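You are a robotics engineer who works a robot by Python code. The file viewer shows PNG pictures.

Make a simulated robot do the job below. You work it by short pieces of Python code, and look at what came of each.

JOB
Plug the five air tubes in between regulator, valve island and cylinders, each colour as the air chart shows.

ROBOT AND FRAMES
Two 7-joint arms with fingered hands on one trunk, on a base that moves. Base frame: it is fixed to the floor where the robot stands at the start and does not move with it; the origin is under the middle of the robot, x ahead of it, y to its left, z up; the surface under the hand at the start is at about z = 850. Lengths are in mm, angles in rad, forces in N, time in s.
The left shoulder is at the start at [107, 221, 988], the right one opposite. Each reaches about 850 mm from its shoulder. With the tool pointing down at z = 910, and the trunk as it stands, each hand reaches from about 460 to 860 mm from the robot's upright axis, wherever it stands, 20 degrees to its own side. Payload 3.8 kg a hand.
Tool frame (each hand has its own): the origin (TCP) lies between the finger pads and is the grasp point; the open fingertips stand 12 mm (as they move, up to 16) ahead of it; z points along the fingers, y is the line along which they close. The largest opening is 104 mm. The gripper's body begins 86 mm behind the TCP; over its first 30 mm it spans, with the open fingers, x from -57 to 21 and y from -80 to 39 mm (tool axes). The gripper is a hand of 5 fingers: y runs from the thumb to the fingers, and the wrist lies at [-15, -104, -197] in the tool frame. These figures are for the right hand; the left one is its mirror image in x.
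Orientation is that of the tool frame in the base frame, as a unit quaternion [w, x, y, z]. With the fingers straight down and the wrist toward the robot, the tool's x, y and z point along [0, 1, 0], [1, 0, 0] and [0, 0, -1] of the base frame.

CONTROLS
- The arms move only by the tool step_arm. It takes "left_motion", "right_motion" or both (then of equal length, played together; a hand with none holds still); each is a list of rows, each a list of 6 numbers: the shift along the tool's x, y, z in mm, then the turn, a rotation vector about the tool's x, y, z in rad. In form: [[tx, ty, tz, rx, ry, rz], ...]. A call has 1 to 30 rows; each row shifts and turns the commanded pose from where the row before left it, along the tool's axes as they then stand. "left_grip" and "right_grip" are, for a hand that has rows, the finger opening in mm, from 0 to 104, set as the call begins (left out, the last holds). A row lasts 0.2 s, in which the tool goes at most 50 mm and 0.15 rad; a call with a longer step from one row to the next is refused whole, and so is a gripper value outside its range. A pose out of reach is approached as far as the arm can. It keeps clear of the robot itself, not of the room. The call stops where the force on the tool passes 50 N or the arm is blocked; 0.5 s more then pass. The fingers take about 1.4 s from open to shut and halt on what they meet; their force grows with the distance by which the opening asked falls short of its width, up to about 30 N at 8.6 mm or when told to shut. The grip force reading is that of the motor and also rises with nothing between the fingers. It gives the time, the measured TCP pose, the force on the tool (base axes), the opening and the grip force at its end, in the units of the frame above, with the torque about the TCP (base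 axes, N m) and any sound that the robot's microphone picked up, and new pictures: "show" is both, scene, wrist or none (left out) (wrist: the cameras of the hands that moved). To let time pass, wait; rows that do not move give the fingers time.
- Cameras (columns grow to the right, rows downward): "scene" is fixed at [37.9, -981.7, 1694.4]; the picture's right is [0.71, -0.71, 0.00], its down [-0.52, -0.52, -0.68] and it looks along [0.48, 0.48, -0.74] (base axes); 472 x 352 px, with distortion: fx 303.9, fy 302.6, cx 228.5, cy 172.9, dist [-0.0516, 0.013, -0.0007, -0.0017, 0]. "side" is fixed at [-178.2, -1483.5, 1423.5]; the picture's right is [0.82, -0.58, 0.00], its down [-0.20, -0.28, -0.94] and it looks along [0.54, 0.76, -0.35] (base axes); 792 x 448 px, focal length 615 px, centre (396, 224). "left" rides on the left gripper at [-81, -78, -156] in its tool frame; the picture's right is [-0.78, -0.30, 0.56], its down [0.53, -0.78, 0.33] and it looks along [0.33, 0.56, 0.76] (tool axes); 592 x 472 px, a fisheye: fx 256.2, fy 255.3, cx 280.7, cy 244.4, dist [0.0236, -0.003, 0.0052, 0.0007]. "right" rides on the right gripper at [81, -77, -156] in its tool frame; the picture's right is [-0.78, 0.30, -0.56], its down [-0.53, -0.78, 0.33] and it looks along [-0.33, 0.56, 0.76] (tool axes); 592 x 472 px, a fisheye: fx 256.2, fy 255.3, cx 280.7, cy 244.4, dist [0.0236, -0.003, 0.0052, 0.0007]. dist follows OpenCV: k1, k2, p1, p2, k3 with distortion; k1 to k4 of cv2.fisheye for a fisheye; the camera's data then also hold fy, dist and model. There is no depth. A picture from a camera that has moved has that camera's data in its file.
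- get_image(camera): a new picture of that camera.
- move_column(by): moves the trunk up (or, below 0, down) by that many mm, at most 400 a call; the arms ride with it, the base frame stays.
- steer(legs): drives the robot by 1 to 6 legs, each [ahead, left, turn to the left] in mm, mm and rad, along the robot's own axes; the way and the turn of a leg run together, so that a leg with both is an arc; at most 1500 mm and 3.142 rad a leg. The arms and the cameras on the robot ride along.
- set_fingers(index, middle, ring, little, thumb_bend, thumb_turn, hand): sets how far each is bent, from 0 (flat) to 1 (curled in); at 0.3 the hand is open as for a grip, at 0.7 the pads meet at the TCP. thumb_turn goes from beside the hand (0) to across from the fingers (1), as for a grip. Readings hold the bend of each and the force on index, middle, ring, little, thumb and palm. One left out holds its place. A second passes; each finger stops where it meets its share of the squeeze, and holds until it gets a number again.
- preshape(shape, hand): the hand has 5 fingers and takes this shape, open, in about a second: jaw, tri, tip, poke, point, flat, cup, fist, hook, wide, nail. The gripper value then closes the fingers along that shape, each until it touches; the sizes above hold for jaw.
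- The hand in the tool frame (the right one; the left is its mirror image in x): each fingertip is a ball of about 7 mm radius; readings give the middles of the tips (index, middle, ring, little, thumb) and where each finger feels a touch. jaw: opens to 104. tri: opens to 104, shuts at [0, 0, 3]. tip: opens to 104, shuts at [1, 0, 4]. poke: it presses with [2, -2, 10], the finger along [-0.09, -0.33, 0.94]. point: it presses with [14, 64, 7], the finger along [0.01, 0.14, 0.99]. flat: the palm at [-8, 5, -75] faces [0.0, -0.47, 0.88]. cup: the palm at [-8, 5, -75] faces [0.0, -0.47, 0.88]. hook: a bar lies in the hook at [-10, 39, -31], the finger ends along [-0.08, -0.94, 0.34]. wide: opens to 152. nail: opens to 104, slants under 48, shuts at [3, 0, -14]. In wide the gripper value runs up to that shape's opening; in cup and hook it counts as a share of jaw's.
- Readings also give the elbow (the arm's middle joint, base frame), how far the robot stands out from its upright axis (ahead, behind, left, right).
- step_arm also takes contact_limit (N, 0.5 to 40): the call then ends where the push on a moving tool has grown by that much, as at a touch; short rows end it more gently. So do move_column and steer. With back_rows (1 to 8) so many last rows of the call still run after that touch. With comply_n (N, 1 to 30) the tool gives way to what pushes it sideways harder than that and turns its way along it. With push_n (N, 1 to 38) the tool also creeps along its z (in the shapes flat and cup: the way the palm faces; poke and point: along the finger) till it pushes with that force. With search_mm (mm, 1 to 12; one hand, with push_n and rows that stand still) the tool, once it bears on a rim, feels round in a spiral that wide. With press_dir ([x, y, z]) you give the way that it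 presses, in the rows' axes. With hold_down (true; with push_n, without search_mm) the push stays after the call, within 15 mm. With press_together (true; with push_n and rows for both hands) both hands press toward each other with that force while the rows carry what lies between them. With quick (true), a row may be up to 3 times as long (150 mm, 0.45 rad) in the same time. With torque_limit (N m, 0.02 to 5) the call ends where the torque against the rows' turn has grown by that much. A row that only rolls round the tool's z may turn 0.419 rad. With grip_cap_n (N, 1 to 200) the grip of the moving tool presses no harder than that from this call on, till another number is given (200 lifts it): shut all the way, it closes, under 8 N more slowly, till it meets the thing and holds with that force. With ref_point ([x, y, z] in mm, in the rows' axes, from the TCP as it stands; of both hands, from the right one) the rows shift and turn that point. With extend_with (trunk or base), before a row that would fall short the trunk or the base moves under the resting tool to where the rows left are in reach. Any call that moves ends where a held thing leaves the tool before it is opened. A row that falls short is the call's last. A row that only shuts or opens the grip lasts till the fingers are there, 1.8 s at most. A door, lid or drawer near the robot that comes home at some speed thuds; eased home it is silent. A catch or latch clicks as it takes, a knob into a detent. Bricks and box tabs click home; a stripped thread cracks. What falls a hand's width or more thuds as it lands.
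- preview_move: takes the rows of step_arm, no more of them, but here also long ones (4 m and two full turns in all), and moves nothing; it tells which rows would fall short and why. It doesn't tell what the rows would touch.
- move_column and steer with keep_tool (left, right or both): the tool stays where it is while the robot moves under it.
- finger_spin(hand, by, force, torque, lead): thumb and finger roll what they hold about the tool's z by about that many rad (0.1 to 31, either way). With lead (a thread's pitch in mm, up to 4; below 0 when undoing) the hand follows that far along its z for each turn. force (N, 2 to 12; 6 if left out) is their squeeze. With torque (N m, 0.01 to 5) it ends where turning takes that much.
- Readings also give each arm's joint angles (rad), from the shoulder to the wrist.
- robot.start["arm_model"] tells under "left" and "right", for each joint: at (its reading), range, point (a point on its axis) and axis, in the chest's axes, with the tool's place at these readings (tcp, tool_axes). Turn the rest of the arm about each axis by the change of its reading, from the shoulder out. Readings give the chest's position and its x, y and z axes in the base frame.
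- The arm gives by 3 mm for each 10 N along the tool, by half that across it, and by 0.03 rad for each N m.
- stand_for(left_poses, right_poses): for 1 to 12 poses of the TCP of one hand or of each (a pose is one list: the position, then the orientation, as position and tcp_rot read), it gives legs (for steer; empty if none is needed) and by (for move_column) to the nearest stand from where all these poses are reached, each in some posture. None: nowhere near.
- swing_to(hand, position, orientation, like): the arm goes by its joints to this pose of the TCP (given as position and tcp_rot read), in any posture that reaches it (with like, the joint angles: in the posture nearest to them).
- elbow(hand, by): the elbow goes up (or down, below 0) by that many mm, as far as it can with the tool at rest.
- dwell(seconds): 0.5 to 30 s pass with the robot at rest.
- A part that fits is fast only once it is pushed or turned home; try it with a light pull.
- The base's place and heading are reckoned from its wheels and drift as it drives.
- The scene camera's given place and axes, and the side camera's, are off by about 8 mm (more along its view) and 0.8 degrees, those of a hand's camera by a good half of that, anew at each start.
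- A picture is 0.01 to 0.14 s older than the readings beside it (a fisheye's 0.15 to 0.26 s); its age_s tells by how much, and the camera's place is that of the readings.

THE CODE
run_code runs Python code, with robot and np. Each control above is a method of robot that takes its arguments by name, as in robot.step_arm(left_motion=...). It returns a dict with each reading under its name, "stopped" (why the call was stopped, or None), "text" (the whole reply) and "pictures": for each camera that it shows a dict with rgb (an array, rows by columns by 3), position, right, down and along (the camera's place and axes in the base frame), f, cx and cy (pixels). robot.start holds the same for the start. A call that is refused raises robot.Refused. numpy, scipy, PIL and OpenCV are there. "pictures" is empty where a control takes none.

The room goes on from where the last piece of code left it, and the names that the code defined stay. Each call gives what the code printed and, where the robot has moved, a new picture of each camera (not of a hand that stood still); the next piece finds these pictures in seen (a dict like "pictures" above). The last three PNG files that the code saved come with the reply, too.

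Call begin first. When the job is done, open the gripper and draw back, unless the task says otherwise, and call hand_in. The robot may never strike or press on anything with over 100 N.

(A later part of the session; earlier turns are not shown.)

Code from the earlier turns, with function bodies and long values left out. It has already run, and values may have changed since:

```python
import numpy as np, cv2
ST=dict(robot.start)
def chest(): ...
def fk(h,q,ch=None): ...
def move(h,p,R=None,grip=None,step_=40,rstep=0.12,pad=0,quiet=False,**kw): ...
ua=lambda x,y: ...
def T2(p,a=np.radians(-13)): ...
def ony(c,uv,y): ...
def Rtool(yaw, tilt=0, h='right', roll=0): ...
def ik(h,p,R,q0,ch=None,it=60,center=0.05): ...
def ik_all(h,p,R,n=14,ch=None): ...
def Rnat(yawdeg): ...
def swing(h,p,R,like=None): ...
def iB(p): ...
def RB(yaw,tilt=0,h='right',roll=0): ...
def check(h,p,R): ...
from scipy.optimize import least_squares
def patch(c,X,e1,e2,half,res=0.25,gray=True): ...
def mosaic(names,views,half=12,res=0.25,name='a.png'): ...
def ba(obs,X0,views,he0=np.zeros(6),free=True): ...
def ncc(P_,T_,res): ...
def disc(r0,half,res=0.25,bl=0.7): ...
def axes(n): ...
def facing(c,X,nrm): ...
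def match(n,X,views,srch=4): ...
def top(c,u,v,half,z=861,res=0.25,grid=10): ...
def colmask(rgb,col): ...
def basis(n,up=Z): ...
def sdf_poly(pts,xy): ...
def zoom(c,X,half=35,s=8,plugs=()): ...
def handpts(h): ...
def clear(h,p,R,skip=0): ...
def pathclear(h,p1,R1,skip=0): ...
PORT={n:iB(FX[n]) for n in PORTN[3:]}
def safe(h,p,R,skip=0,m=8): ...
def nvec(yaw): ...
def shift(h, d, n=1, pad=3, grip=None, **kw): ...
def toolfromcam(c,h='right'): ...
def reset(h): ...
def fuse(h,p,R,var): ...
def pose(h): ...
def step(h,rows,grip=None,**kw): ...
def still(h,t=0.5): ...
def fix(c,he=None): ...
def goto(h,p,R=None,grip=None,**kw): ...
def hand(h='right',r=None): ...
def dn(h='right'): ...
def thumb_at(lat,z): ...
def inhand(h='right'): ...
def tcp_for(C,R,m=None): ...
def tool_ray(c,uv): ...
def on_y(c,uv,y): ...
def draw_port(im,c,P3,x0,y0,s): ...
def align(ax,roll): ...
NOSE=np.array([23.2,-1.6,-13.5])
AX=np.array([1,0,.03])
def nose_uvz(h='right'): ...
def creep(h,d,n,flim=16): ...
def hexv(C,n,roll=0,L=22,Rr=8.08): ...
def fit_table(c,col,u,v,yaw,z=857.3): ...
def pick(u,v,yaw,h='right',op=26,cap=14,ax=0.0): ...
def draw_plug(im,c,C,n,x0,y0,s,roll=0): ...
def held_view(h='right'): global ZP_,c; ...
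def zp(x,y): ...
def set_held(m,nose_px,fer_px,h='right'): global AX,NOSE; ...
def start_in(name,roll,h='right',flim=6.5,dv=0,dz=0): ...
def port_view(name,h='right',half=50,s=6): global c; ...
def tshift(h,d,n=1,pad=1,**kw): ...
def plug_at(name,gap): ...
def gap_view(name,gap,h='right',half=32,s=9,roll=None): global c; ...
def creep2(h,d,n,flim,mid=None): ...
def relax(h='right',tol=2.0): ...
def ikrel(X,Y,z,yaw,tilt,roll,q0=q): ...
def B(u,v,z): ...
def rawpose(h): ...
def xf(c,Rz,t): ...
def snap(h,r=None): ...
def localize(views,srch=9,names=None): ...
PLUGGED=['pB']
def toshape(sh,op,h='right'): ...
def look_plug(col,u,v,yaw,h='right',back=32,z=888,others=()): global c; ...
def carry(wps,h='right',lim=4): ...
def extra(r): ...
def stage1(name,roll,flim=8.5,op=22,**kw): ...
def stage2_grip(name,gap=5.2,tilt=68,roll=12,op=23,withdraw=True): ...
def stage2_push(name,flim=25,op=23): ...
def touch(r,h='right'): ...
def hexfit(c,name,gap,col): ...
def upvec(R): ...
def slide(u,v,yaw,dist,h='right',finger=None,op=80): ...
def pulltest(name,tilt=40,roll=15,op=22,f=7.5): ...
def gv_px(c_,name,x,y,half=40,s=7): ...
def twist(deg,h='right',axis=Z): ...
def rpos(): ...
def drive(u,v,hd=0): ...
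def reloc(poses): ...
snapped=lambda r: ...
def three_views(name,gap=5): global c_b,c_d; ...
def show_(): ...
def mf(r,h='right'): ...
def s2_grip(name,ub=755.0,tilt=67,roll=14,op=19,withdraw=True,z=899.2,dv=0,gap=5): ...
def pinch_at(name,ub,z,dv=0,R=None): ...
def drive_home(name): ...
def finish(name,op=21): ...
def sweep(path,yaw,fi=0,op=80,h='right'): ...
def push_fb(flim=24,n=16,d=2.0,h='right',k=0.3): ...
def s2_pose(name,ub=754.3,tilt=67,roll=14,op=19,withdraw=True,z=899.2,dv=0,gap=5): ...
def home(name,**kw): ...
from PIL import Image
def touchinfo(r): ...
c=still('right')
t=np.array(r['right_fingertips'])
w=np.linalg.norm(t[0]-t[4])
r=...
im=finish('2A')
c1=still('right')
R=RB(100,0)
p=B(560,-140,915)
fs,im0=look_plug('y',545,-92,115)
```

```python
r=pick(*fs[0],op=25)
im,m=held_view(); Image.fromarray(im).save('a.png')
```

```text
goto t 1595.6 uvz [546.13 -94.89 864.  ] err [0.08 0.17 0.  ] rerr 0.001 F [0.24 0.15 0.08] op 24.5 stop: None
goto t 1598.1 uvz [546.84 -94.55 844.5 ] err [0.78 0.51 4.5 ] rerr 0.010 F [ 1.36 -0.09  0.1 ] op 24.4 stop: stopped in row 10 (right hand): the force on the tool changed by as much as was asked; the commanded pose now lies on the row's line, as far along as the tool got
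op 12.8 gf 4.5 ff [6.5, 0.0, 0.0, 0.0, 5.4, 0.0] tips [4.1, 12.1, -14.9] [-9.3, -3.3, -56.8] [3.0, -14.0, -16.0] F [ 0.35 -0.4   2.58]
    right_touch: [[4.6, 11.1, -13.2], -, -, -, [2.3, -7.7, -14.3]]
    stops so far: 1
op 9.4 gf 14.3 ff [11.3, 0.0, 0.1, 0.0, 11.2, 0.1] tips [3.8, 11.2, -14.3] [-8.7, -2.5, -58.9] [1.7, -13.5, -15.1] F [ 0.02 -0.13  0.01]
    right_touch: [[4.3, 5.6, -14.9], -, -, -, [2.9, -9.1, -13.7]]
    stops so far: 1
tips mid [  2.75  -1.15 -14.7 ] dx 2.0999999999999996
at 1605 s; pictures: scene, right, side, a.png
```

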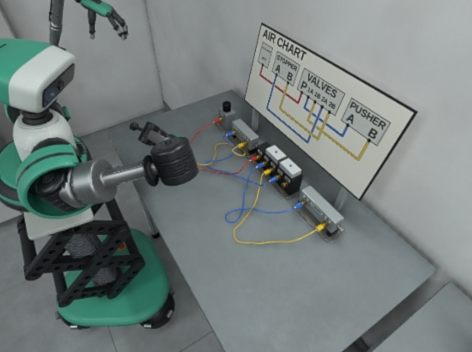

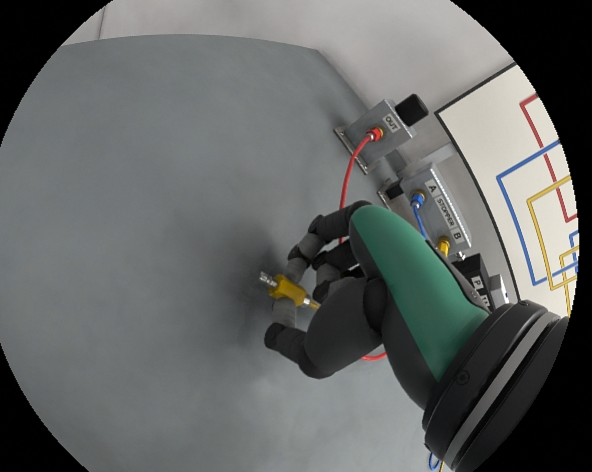

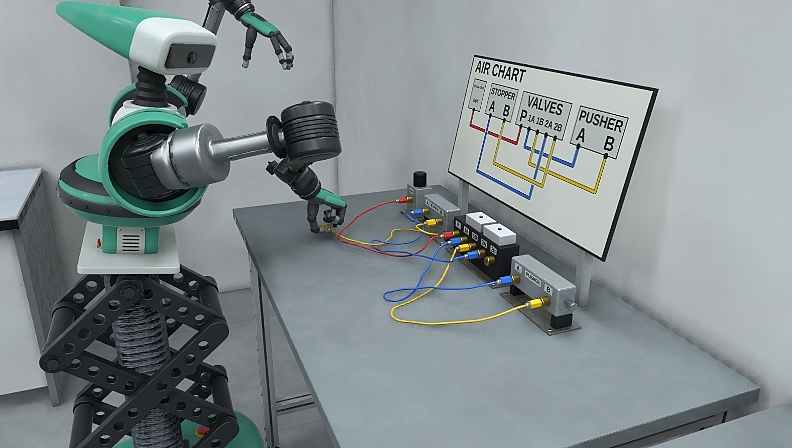

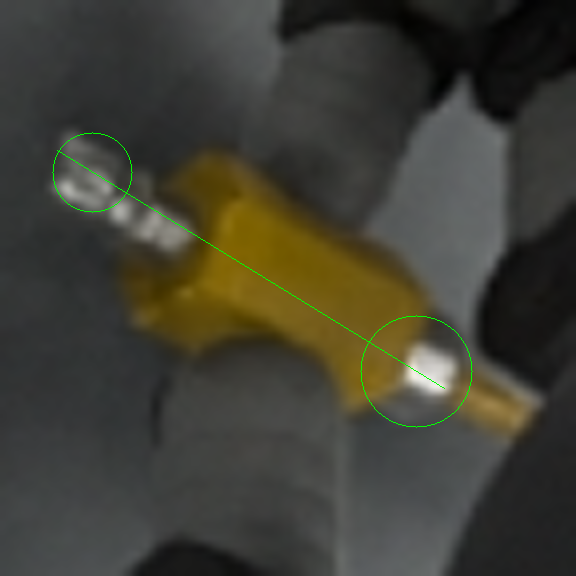

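```python
ok=carry([(505,-130,905,95),(505,-230,920,60),(560,-320,940,25)],lim=3); print(ok)
```

```text
goto t 1608.0 uvz [ 505.44 -132.94  890.84] err [ 0.2  -0.16 -0.16] rerr 0.001 F [-0.22 -0.33 -0.18] op 9.4 stop: None
goto t 1613.0 uvz [ 503.03 -232.2   906.11] err [-0.57  0.23  0.11] rerr 0.002 F [ 0.35  0.17 -0.08] op 8.7 stop: None
goto t 1618.0 uvz [ 557.81 -321.14  925.44] err [ 0.35  0.05 -0.56] rerr 0.002 F [-0.1   0.28 -0.46] op 8.9 stop: None
op 8.9 gf 14.0 ff [12.4, 0.0, 0.0, 0.0, 12.5, 0.0] tips [3.3, 10.8, -14.6] [-8.7, -2.5, -58.9] [2.5, -13.0, -16.0] F [-0.1   0.28 -0.46]
    right_touch: [[3.4, 6.8, -14.8], -, -, -, [3.8, -7.6, -14.1]]
    stops so far: 1
[2.138, 0.845, -2.026, 2.189, -1.866, 1.787, -0.738] [243.0, -596.1, 1204.8]
True
at 1618 s; pictures: scene, right, side
```

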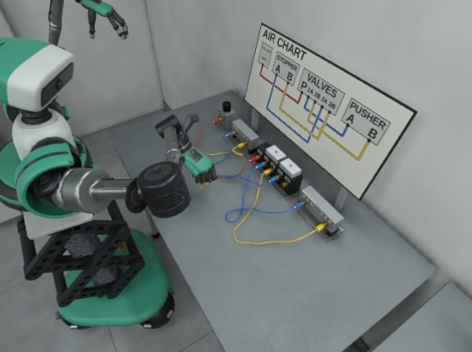

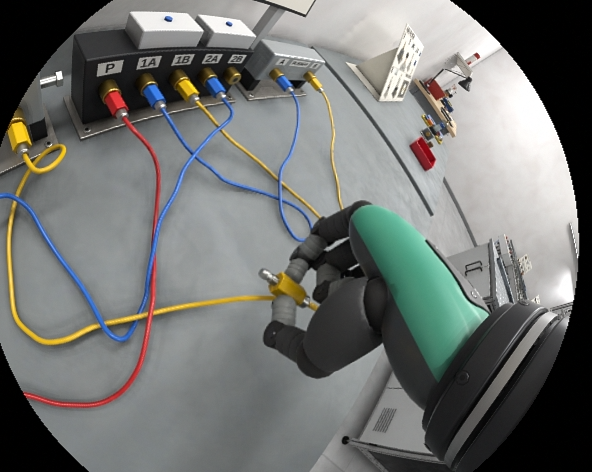

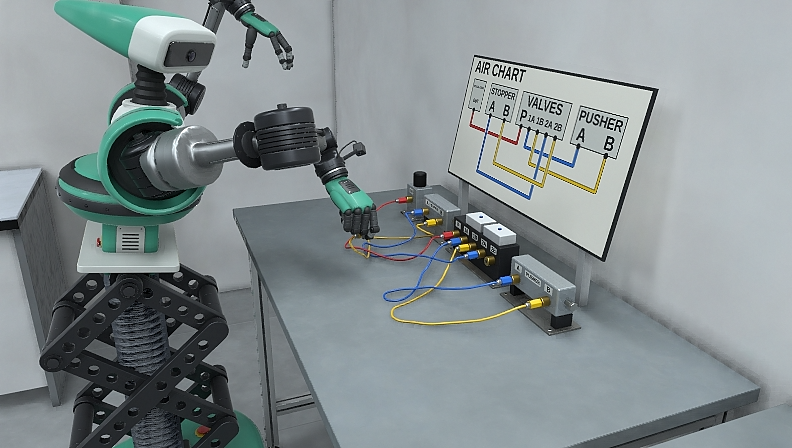

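```python
ok=carry([(630,-410,945,10,15),(700,-463,935,0,35)],lim=3); print(ok)
if ok: ok=carry([(735,-466.2,900.5,0,35)],lim=3)
im,m=held_view(); Image.fromarray(im).save('a.png'); Image.fromarray(port_view('2B')).save('b.png')
```

```text
goto t 1623.0 uvz [ 626.23 -406.53  931.07] err [-0.38  0.39 -0.41] rerr 0.001 F [0.01 0.22 0.07] op 8.8 stop: None
goto t 1627.0 uvz [ 697.31 -455.08  923.6 ] err [ 0.11 -0.11  0.06] rerr 0.003 F [-0.25  0.23  0.24] op 8.8 stop: None
op 8.8 gf 14.2 ff [12.3, 0.1, 0.0, 0.0, 12.2, 0.0] tips [3.3, 10.8, -14.6] [-8.7, -2.5, -58.9] [1.5, -12.9, -14.5] F [-0.25  0.23  0.24]
    right_touch: [[1.7, 6.3, -13.1], -, -, -, [3.2, -7.9, -13.8]]
    stops so far: 1
[1.99, 0.969, -1.915, 1.295, -1.426, 1.492, -1.272] [222.2, -617.4, 1167.7]
True
goto t 1629.5 uvz [ 732.79 -457.98  888.42] err [ 0.59  0.19 -0.61] rerr 0.001 F [ 0.14  0.04 -0.3 ] op 8.8 stop: None
op 8.8 gf 14.3 ff [12.2, 0.0, 0.0, 0.0, 12.2, 0.0] tips [3.3, 10.8, -14.6] [-8.7, -2.5, -58.9] [1.5, -12.9, -14.5] F [ 0.14  0.04 -0.3 ]
    right_touch: [[2.2, 6.1, -13.0], -, -, -, [3.1, -8.3, -14.6]]
    stops so far: 1
[1.874, 0.822, -1.904, 1.047, -1.403, 1.428, -1.379] [261.9, -593.7, 1150.0]
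tips mid [  2.4   -1.05 -14.55] dx 1.7999999999999998
at 1631 s; pictures: scene, right, side, a.png, b.png
```

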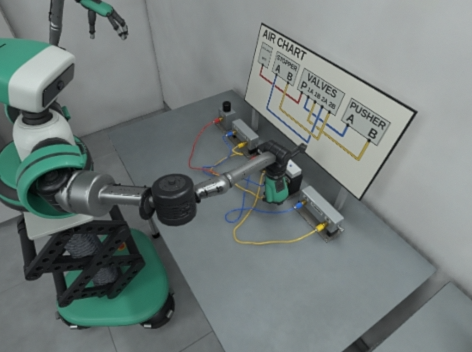

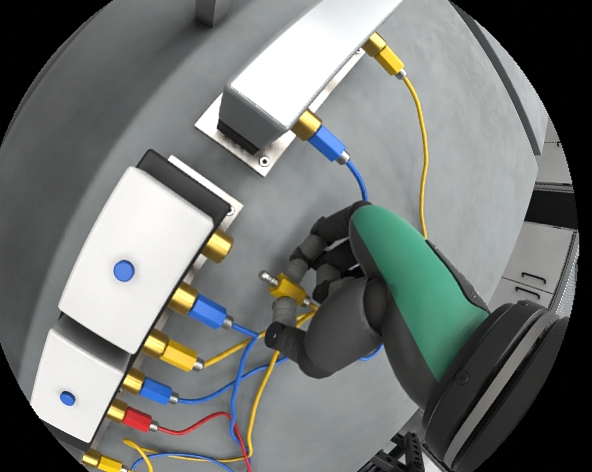

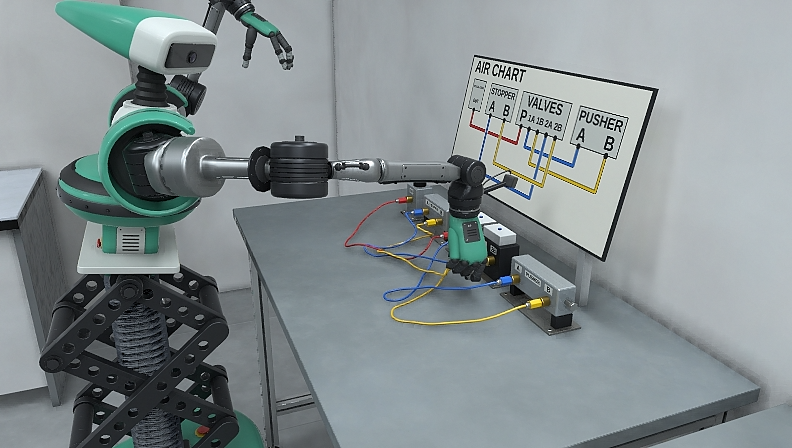

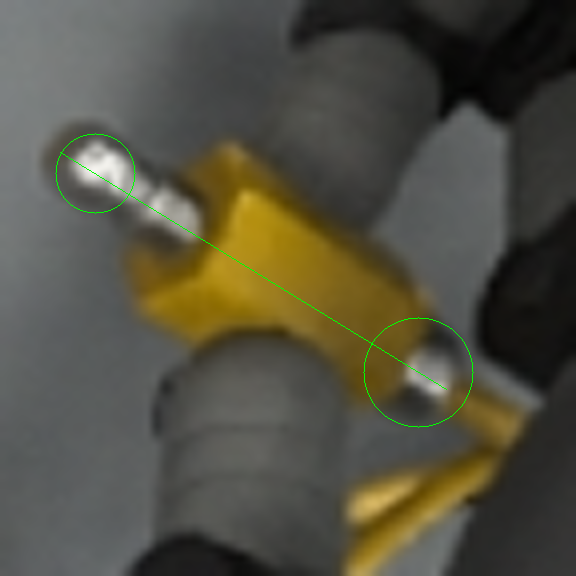

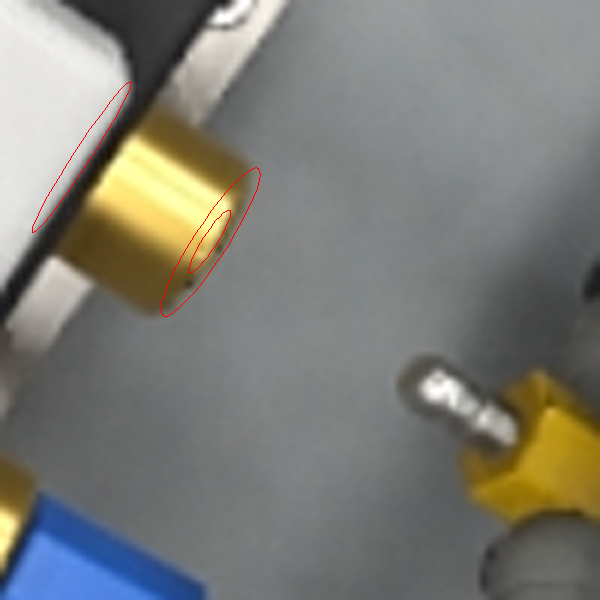

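```python
set_held(m,(86,163),(424,370))
ok,im=stage1('2B',35,op=20,dv=0.2); print(ok); Image.fromarray(im).save('a.png')
```

```text
nose [ 24.76  -1.05 -15.3 ] [ 24.56  -0.81 -14.84] fer [-12.55  -1.05 -15.45] ax [ 1.    0.01 -0.  ]
goto t 1631.5 uvz [ 749.89 -458.2   887.81] err [-0.08  0.14 -0.08] rerr 0.002 F [-0.04  0.06 -0.27] op 8.8 stop: None
goto t 1632.7 uvz [ 755.4  -458.5   887.84] err [-0.08 -0.16 -0.06] rerr 0.002 F [ 0.5  -0.11 -0.25] op 8.8 stop: None
nose [ 780.11 -466.21  900.29]
[ 784.51 -467.5   900.5 ] F [-0.31 -0.2  -0.1 ] T [0.03 0.01 0.  ] op 8.9 [3.3, 10.8, -14.6] [1.5, -12.9, -14.5] []
[ 785.07 -467.75  900.16] F [-2.46  0.3  -0.51] T [ 0.02 -0.01 -0.03] op 9.0 [3.3, 10.8, -14.6] [1.5, -12.9, -14.5] []
[ 784.39 -468.76  899.8 ] F [-5.89 -0.38 -1.73] T [ 0.02 -0.05 -0.06] op 9.0 [2.9, 10.5, -14.9] [0.3, -12.2, -14.8] []
[ 785.47 -468.21  900.84] F [-7.89 -0.23 -1.31] T [-0.04 -0.06 -0.06] op 8.7 [3.8, 9.8, -14.4] [0.3, -12.2, -14.8] []
[ 787.88 -468.16  901.21] F [-10.02  -0.09  -1.42] T [ 0.  -0.1 -0.1] op 8.8 [3.0, 10.8, -14.4] [0.3, -12.2, -14.8] []
NOT IN 787.8796687921367
False
at 1639 s; pictures: scene, right, side, a.png
```

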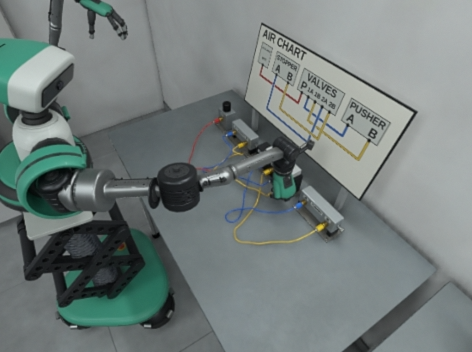

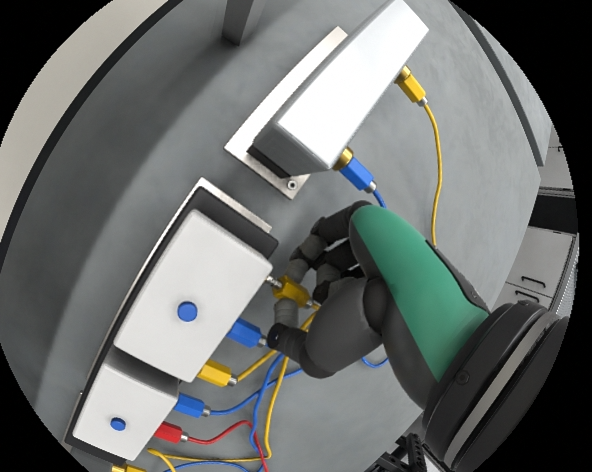

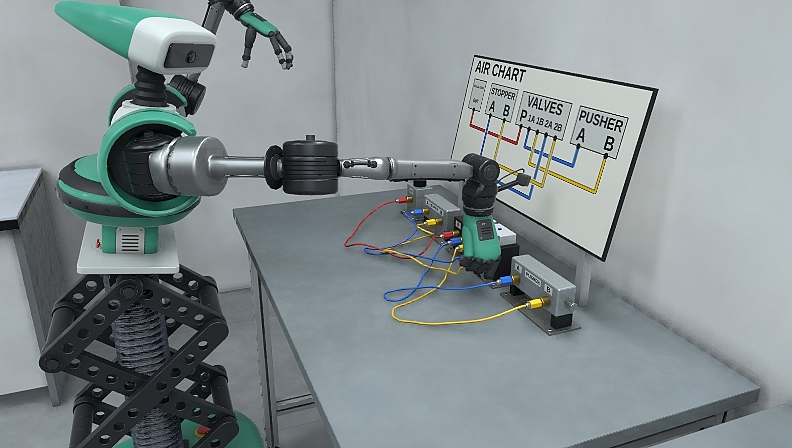

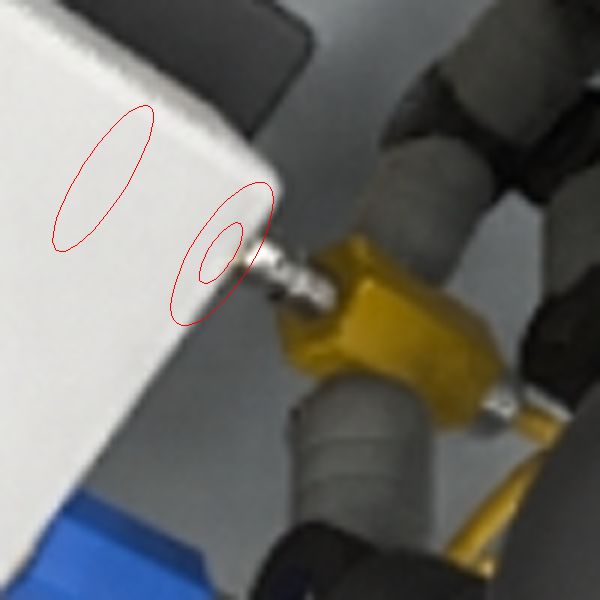

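```python
shift('right',(-4,0,0),n=2); reset('right'); shift('right',(-14,0,0),n=3); 
im,m=held_view(); Image.fromarray(im).save('a.png'); Image.fromarray(port_view('2B')).save('b.png'); print(nose_uvz(), iB(rawpose('right')[0]+rawpose('right')[1]@NOSE))
```

```text
tips mid [  4.35  -1.3  -14.5 ] dx 1.1000000000000005
[ 772.26 -466.59  900.76] [ 771.23 -466.55  899.88]
at 1643 s; pictures: scene, right, side, a.png, b.png
```

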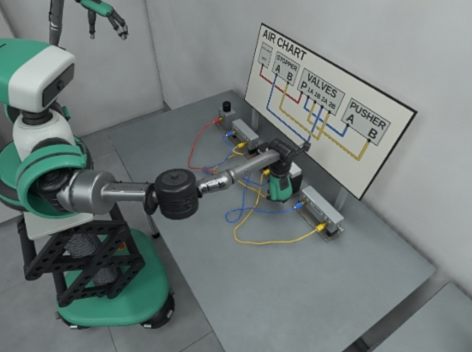

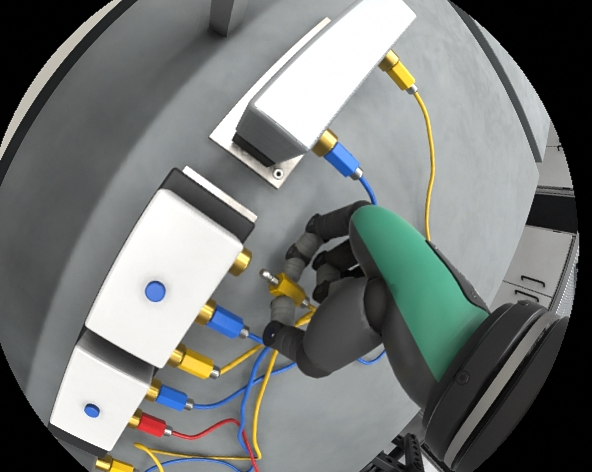

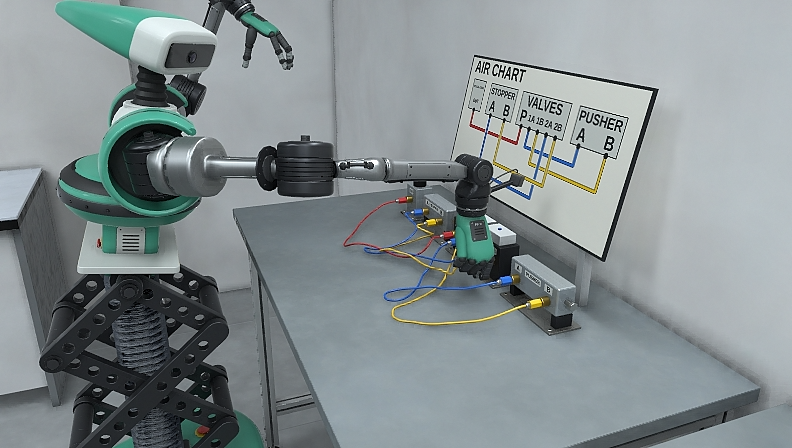

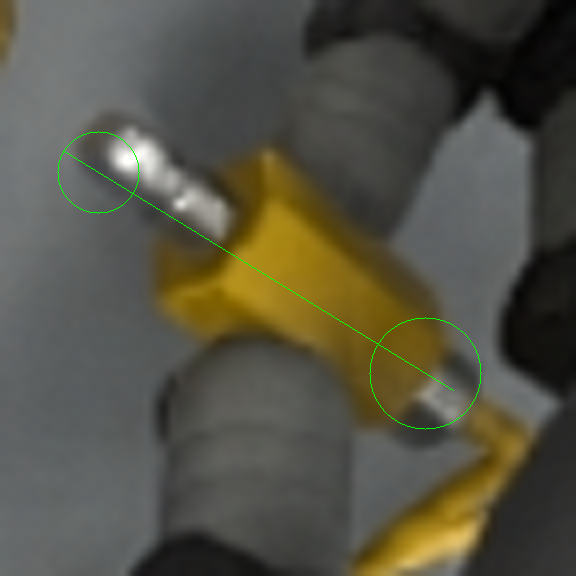

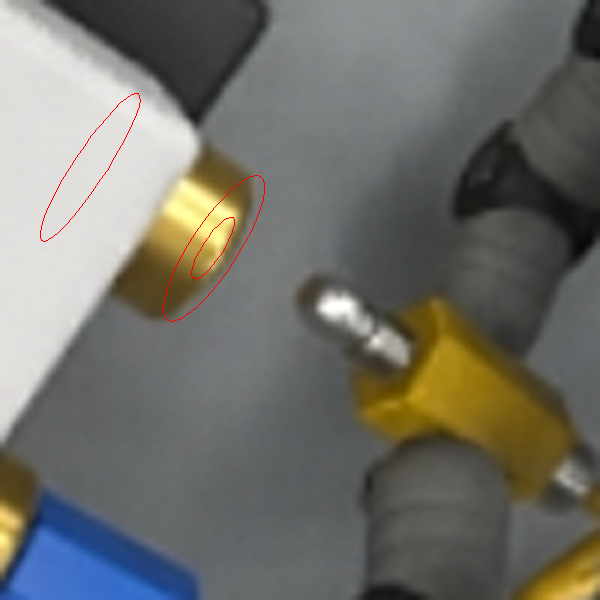

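```python
set_held(m,(113,150),(433,390))
Pt=PORT['2B']; R=align(AX,35)
goto('right',B(Pt[0]-16,Pt[1],Pt[2])-R@NOSE,R,step_=5,contact_limit=3); still('right')
im,m2=held_view(); b=port_view('2B'); print(nose_uvz())
cf=fix(c); Pt=PORT['2B']
bb,o=zoom(cf,B(Pt[0]-12,Pt[1],Pt[2]),36,9,[]); draw_port(bb,cf,Pt,*o)
print(o)
Image.fromarray(im).save('a.png'); Image.fromarray(b).save('b.png')
```

```text
nose [ 26.81  -1.3  -19.06] [ 25.63   0.19 -16.3 ] fer [-13.45  -1.3  -12.46] ax [ 0.99  0.03 -0.12]
goto t 1643.6 uvz [ 743.06 -459.47  889.54] err [-0.11 -0.13  0.14] rerr 0.002 F [-0.1   0.16 -0.11] op 8.2 stop: None
tips mid [  4.35  -1.3  -14.5 ] dx 1.1000000000000005
[ 770.76 -466.24  900.79]
(np.int64(223), np.int64(233), 9)
at 1645 s; pictures: scene, right, side, a.png, b.png
```

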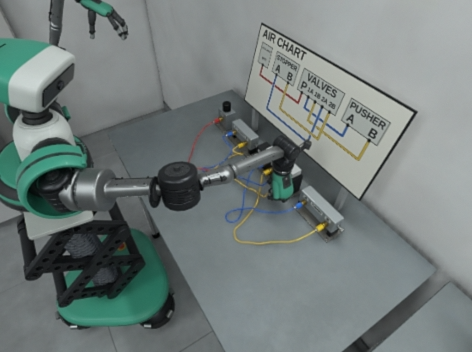

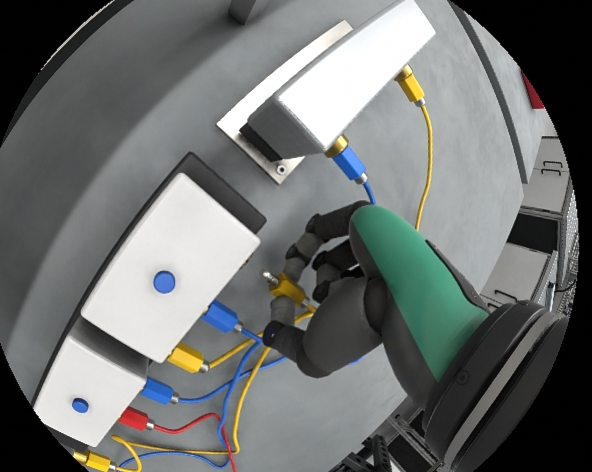

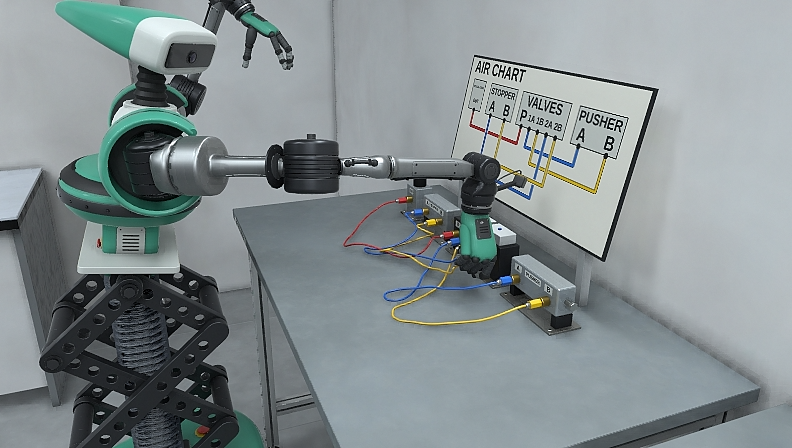

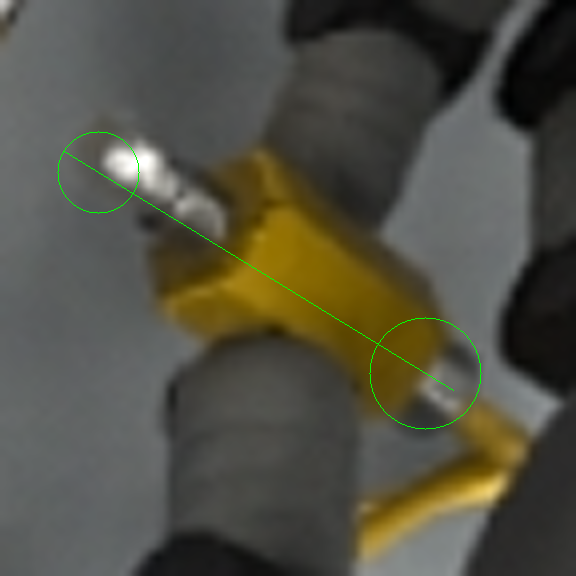

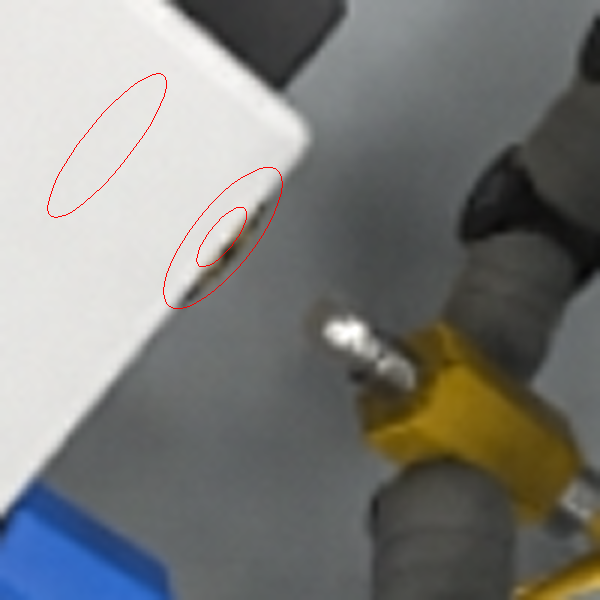

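```python
def held_fit(m,nose_px,fer_px,L=37.3,fr=0.585):
    o,d1=tool_ray(c,zp(*nose_px)); o,d2=tool_ray(c,zp(*fer_px))
    def res(x):
        a=o+d1*x[0]; b=o+d2*x[1]; mid=a+(b-a)*fr
        return [np.linalg.norm(a-b)-L,(mid[1]-m[1])*.5,(mid[2]-m[2])*.3]
    t0=np.linalg.norm(m-o)/np.linalg.norm(d1); s=least_squares(res,[t0,t0]); a=o+d1*s.x[0]; b=o+d2*s.x[1]
    print('nose',a,'fer',b,'ax',(a-b)/np.linalg.norm(a-b),'res',s.fun); return a,(a-b)/np.linalg.norm(a-b)
mm=np.array([3.2,-1.2,-14.6])
for n_,f_ in (((113,150),(433,390)),((108,152),(431,388)),((110,152),(436,390))): held_fit(mm,n_,f_)
print(ST['right_fingertips'],ST['right_touch'])
```

```text
nose [19.13  8.38 -1.11] fer [ -4.91  -7.61 -24.73] ax [0.64 0.43 0.63] res [-0.    0.11 -0.1 ]
nose [19.4   8.07 -0.87] fer [ -4.68  -7.53 -24.7 ] ax [0.65 0.42 0.64] res [-0.    0.07 -0.06]
nose [19.37  8.   -1.21] fer [ -5.3   -7.39 -24.58] ax [0.66 0.41 0.63] res [-0.    0.1  -0.08]
[[4.9, 10.2, -13.8], [-8.7, -2.5, -58.9], [-25.4, -4.4, -65.1], [-37.3, -4.5, -69.4], [3.8, -12.8, -15.2]] [[4.3, 6.0, -14.0], None, None, None, [4.4, -7.8, -13.8]]
at 1645 s; pictures: none, as the robot has not moved
```

```python
def held_fit(m,nose_px,fer_px,L=37.3,fr=0.585):
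    o,d1=tool_ray(c,zp(*nose_px)); o,d2=tool_ray(c,zp(*fer_px))
    def res(x):
        a=o+d1*x[0]; b=o+d2*x[1]; mid=a+(b-a)*fr
        return [np.linalg.norm(a-b)-L,(mid[1]-m[1])*.5,(mid[2]-m[2])*.3]
    s=least_squares(res,[np.linalg.norm(m+[22,0,0]-o)/np.linalg.norm(d1),np.linalg.norm(m-[15,0,0]-o)/np.linalg.norm(d2)]); a=o+d1*s.x[0]; b=o+d2*s.x[1]
    print('nose',a,'fer',b,'ax',(a-b)/np.linalg.norm(a-b),'res',s.fun); return a,(a-b)/np.linalg.norm(a-b)
for n_,f_ in (((113,150),(433,390)),((108,152),(431,388)),((110,152),(436,390))): held_fit(mm,n_,f_)
p,R=pose('right'); o,d=tool_ray(c,zp(110,152)); print('ray in bench',iB(R@d/np.linalg.norm(d)))
```

```text
nose [ 25.16   0.78 -15.2 ] fer [-12.    -2.37 -14.53] ax [ 1.    0.08 -0.02] res [ 0.    0.07 -0.06]
nose [ 25.42   0.48 -15.02] fer [-11.77  -2.27 -14.48] ax [ 1.    0.07 -0.01] res [ 0.    0.04 -0.03]
nose [ 25.1    0.78 -14.64] fer [-12.07  -2.39 -14.88] ax [1.   0.09 0.01] res [ 0.    0.06 -0.05]
ray in bench [-0.44  0.07 -0.9 ]
at 1645 s; pictures: none, as the robot has not moved
```

```python
NOSE=np.array([25.2,0.7,-15.0]); AX=np.array([1,0.08,-0.01]); R=align(AX,35); Pt=PORT['2B']
goto('right',B(Pt[0]-16,Pt[1],Pt[2])-R@NOSE,R,step_=5,contact_limit=3); still('right')
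Image.fromarray(port_view('2B')).save('b.png')
def rn(): return iB(rawpose('right')[0]+rawpose('right')[1]@NOSE)
L=[]
for i in range(7):
    r=shift('right',(1.6,0,0),pad=2); L.append(rn()); print(L[-1],iB(r['right_mean force']))
d=Pt-np.mean(L[2:],0); print('corr',d)
shift('right',(0.5,d[1],d[2]),pad=2); print(rn())
r=creep('right',(1.2,0,0),7,4.0)
Image.fromarray(port_view('2B')).save('a.png')
```

```text
goto t 1646.1 uvz [ 745.53 -458.87  887.64] err [ 0.26 -0.03 -0.03] rerr 0.000 F [-0.28  0.37 -0.32] op 8.1 stop: None
[ 771.67 -466.2   900.11] [ 0.15 -0.18 -0.08]
[ 773.72 -467.06  900.21] [-0.01  0.32 -0.02]
[ 775.95 -467.36  900.51] [ 0.28 -0.02 -0.29]
[ 776.36 -467.37  901.01] [ 0.02  0.17 -0.41]
[ 778.06 -465.84  899.41] [-0.21 -0.32 -0.41]
[ 779.9  -466.86  899.95] [0.03 0.12 0.5 ]
[ 781.88 -464.82  901.31] [-0.34 -0.24 -0.68]
corr [8.17 0.23 0.06]
[ 781.75 -465.16  901.41]
[ 782.91 -465.71  900.71] F [ 0.13 -0.15 -0.21] T [-0.03 -0.02 -0.01] op 8.3 [4.7, 10.6, -13.8] [3.8, -13.3, -15.3] []
[ 784.35 -464.86  900.21] F [ 0.17  0.   -0.03] T [ 0.01  0.02 -0.02] op 8.3 [4.7, 10.6, -13.8] [3.8, -13.3, -15.3] []
[ 784.76 -464.87  900.81] F [-0.47 -0.1  -0.18] T [0.02 0.   0.01] op 8.3 [4.7, 10.6, -13.8] [3.8, -13.3, -15.3] []
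[ 787.04 -466.27  901.64] F [-1.6  -0.17 -1.2 ] T [ 0.01 -0.04  0.01] op 8.3 [3.8, 11.3, -14.4] [2.8, -12.4, -15.7] []
[ 787.59 -465.11  900.04] F [-1.44 -0.74 -1.1 ] T [ 0.01  0.02 -0.02] op 8.4 [3.8, 11.3, -14.4] [2.8, -12.4, -15.7] []
[ 789.18 -467.51  900.64] F [-2.19 -0.46 -1.08] T [ 0.02  0.01 -0.05] op 8.3 [3.8, 11.3, -14.4] [2.8, -12.4, -15.7] []
[ 789.3  -465.84  901.24] F [-3.05 -0.4  -1.44] T [ 0.02  0.   -0.03] op 8.3 [3.8, 11.3, -14.4] [2.0, -13.2, -14.5] []
at 1660 s; pictures: scene, right, side, b.png, a.png
```

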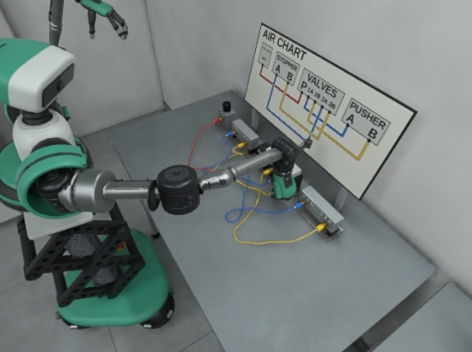

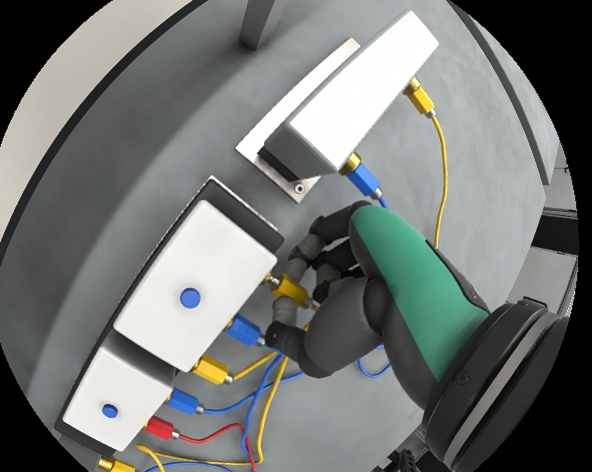

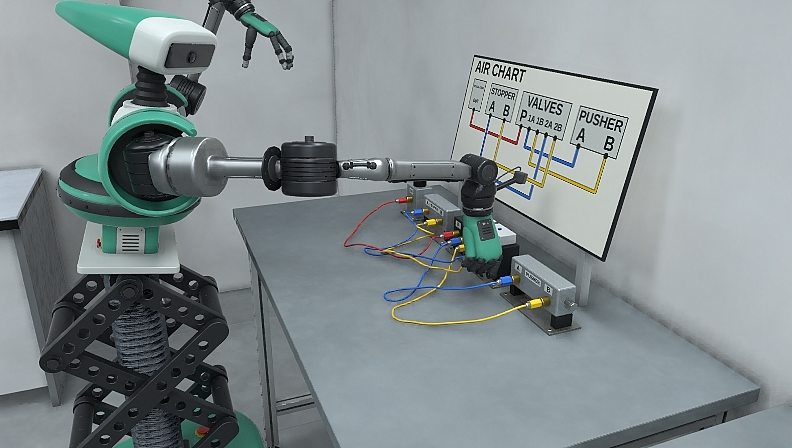

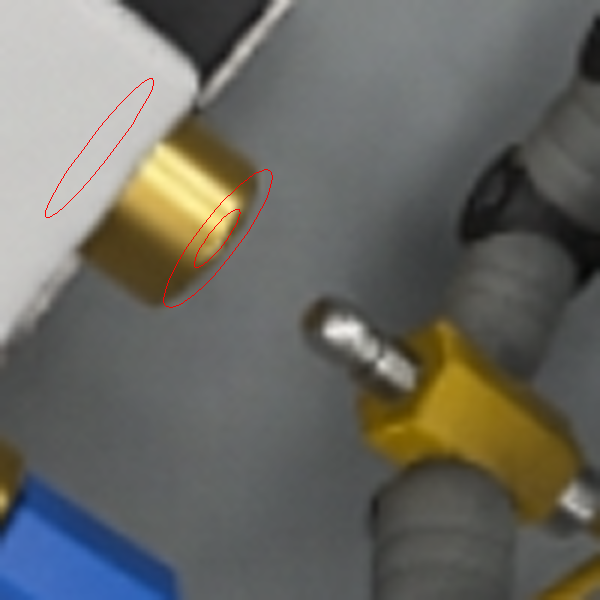

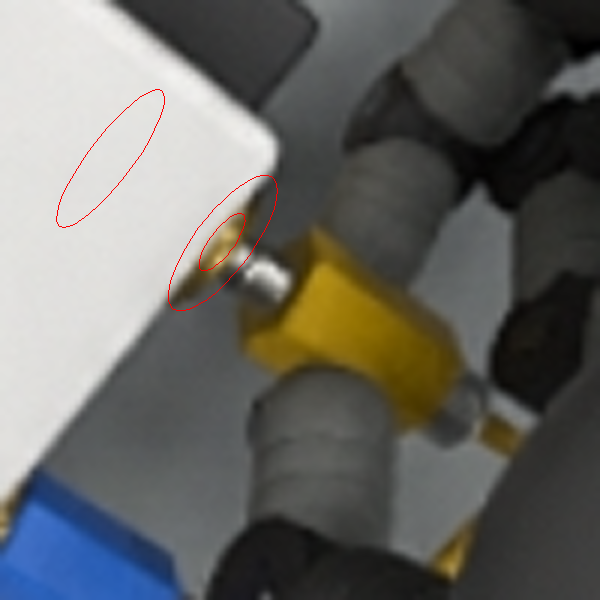

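```python
shift('right',(0,-0.2,-0.8),pad=2)
r=creep('right',(1.3,0,-0.05),7,8.3); depth=rn()[0]; print(depth)
if depth>790.5 and not r['stopped']:
    Fu=iB(r['right_mean force'])[0]; creep('right',(Fu*0.4,0,0),1,30); reset('right')
    r=step('right',[[0]*6]*5,grip=20)
Image.fromarray(port_view('2B')).save('a.png')
```

```text
[ 790.34 -466.32  900.24] F [-4.   -0.52 -1.02] T [ 0.02 -0.04 -0.02] op 8.3 [2.4, 11.9, -14.2] [2.0, -13.2, -14.5] []
[ 791.99 -466.3   899.55] F [-3.57  0.45 -0.52] T [ 0.   -0.02 -0.04] op 8.4 [2.4, 11.9, -14.2] [3.6, -13.0, -14.9] []
[ 792.32 -466.83  900.45] F [-4.18  0.55 -0.96] T [ 0.04 -0.02 -0.04] op 8.4 [2.4, 11.9, -14.2] [3.6, -13.0, -14.9] []
[ 793.36 -466.23  899.82] F [-5.88  0.18 -0.43] T [-0.01 -0.06  0.  ] op 8.4 [2.6, 10.2, -14.4] [2.4, -13.6, -15.0] []
[ 793.41 -466.8   900.7 ] F [-8.22  0.82  0.45] T [-0.04 -0.09 -0.07] op 8.6 [2.6, 10.2, -14.4] [2.4, -13.6, -15.0] []
[ 794.   -466.82  900.53] F [-10.42   0.87   0.56] T [-0.02 -0.13 -0.07] op 8.5 [2.6, 10.2, -14.4] [2.4, -13.6, -15.0] []
793.9963401303664
[ 792.91 -466.4   898.5 ] F [-3.16  0.12  0.01] T [ 0.02 -0.05 -0.05] op 8.8 [2.6, 10.2, -14.4] [3.3, -13.0, -15.0] []
at 1670 s; pictures: scene, right, side, a.png
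```

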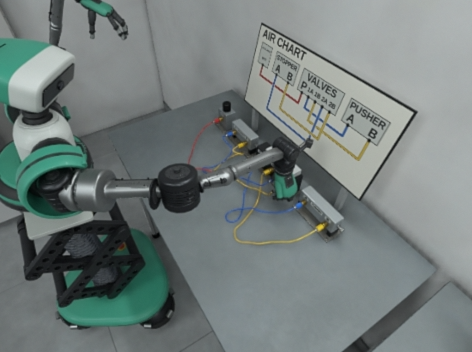

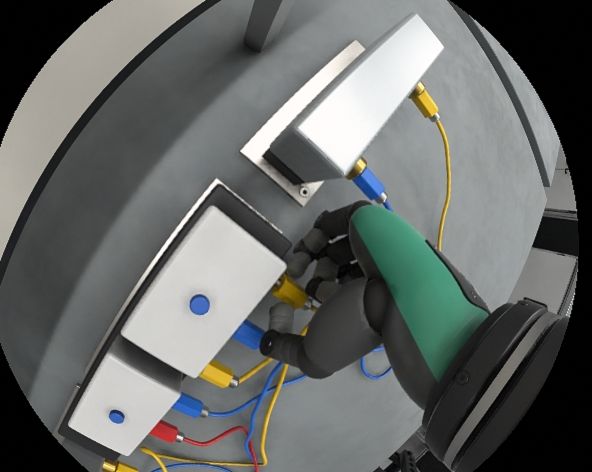

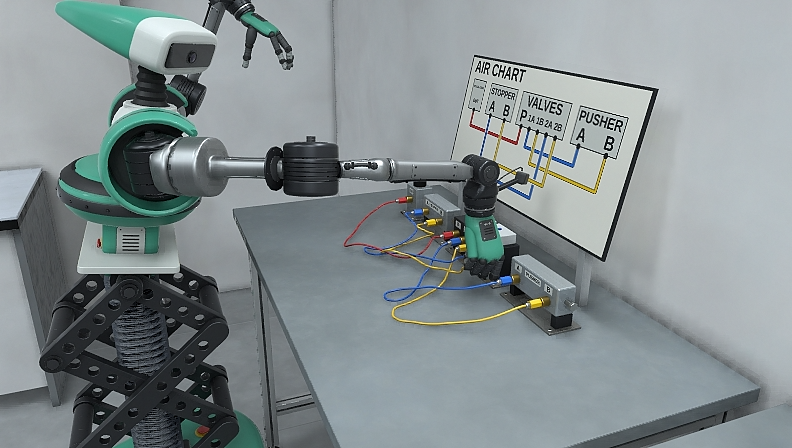

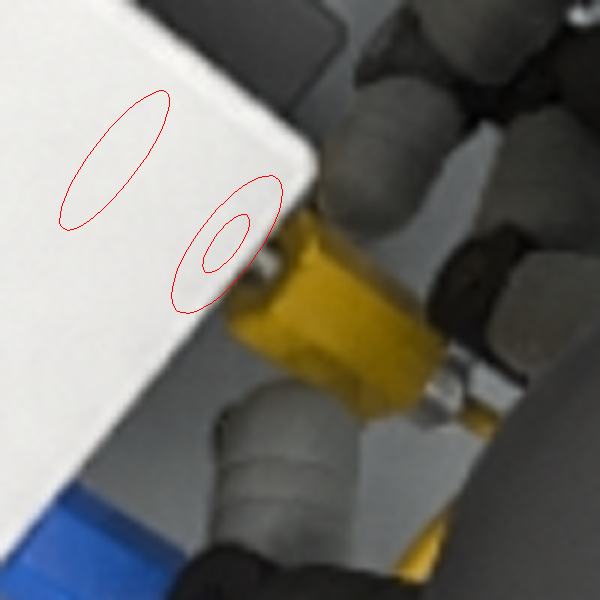

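```python
ok,im=s2_pose('2B',z=899.9,dv=0.5,ub=754.8); print(ok)
if ok:
    r=step('right',[[0]*6]*10,grip=0,grip_cap_n=10); hand('right',r); touchinfo(r); t=np.array(r['right_fingertips']); w=np.linalg.norm(t[0]-t[4]); print('w',w)
    im=np.hstack([im,gap_view('2B',5,half=50,s=5)])
    if 17.5<w<20.5 and min(r['right_finger forces'][0],r['right_finger forces'][4])>3.5:
        r=drive_home('2B'); print('snapped',snapped(r),r['stopped']); touchinfo(r)
        im=np.hstack([im,gap_view('2B',None,half=50,s=5)])
Image.fromarray(im).save('a.png')
```

```text
goto t 1674.1 uvz [ 715.51 -466.29  970.06] err [ 0.51 -0.07  0.06] rerr 0.001 F [0.02 0.06 0.49] op 20.6 stop: None
goto t 1679.4 uvz [ 751.29 -473.93  927.52] err [ 0.16 -0.04  0.2 ] rerr 0.001 F [ 0.58 -0.1   0.11] op 18.1 stop: None
goto t 1680.5 uvz [ 751.   -472.51  921.67] err [-0.13 -0.07  0.18] rerr 0.001 F [ 0.22  0.04 -0.2 ] op 18.1 stop: None
[1.883, 1.117, -2.101, 1.895, -2.829, 1.23, 0.244] [185.6, -635.6, 1136.0]
goto t 1682.8 uvz [ 751.02 -466.69  900.4 ] err [-0.11  0.43  0.26] rerr 0.001 F [0.38 0.06 0.24] op 18.1 stop: None
True
op 5.7 gf 4.7 ff [5.9, 0.0, 0.0, 0.0, 3.8, 0.0] tips [0.5, 9.0, 4.3] [-8.8, -2.5, -56.1] [0.1, -12.2, 3.0] F [-1.13 -0.91  0.12]
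    right_touch: [[1.2, 4.8, 5.9], -, -, -, [-1.0, -6.3, 2.7]]
    stops so far: 1
tips [ 754.79 -474.59  897.34] [ 753.46 -454.05  902.61] touch [array([ 756.54, -470.52,  898.38]), array([ 752.75, -459.56,  900.31])] F [-1.13 -0.91  0.12]
w 21.243587267690923
at 1687 s; pictures: scene, right, side, a.png
```

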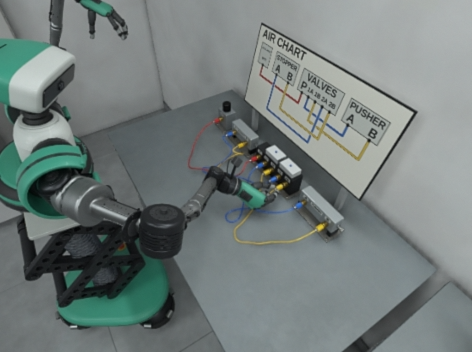

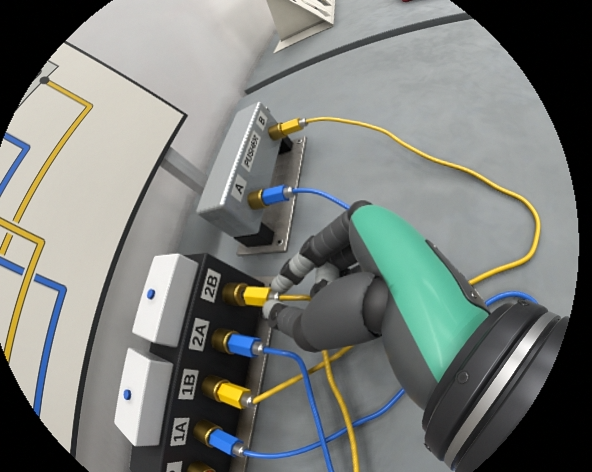

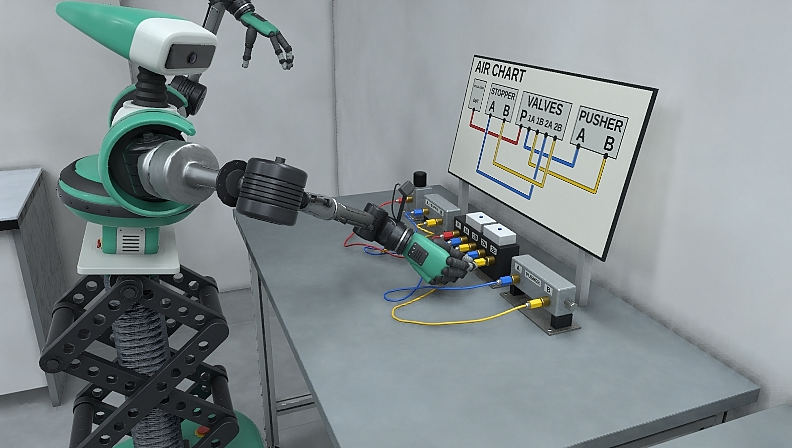

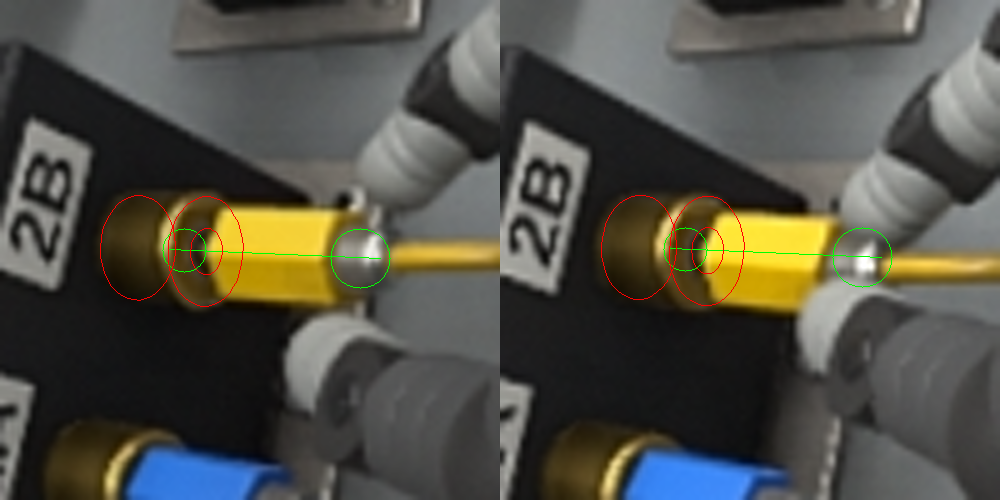

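```python
r=step('right',[[0]*6]*5,grip=20); reset('right'); still('right')
r=pinch_at('2B',753.6,899.8,dv=0.0); touchinfo(r); t=np.array(r['right_fingertips']); w=np.linalg.norm(t[0]-t[4])
if 17.5<w<20.5 and min(r['right_finger forces'][0],r['right_finger forces'][4])>3.5:
    r=drive_home('2B'); print('snapped',snapped(r),r['stopped']); touchinfo(r)
im=gap_view('2B',None,half=50,s=5); Image.fromarray(im).save('a.png')
```

```text
goto t 1690.0 uvz [ 749.58 -467.89  899.64] err [-0.36 -0.27 -0.4 ] rerr 0.000 F [ 0.28  0.   -0.03] op 19.2 stop: None
op 7.6 gf 9.7 ff [7.5, 0.1, 0.0, 0.1, 8.5, 0.1] tips [0.7, 8.1, 2.9] [-7.8, -2.2, -58.6] [0.1, -12.9, 2.4] F [-0.73  0.17  0.04]
    right_touch: [[1.6, 3.0, 5.0], -, -, -, [-0.1, -5.8, 3.2]]
    stops so far: 1
w 21.014518790588568
tips [ 751.92 -476.43  896.47] [ 751.24 -455.97  901.2 ] touch [array([ 754.21, -471.49,  897.71]), array([ 751.9 , -462.74,  899.  ])] F [-0.73  0.17  0.04]
at 1694 s; pictures: scene, side, a.png
```

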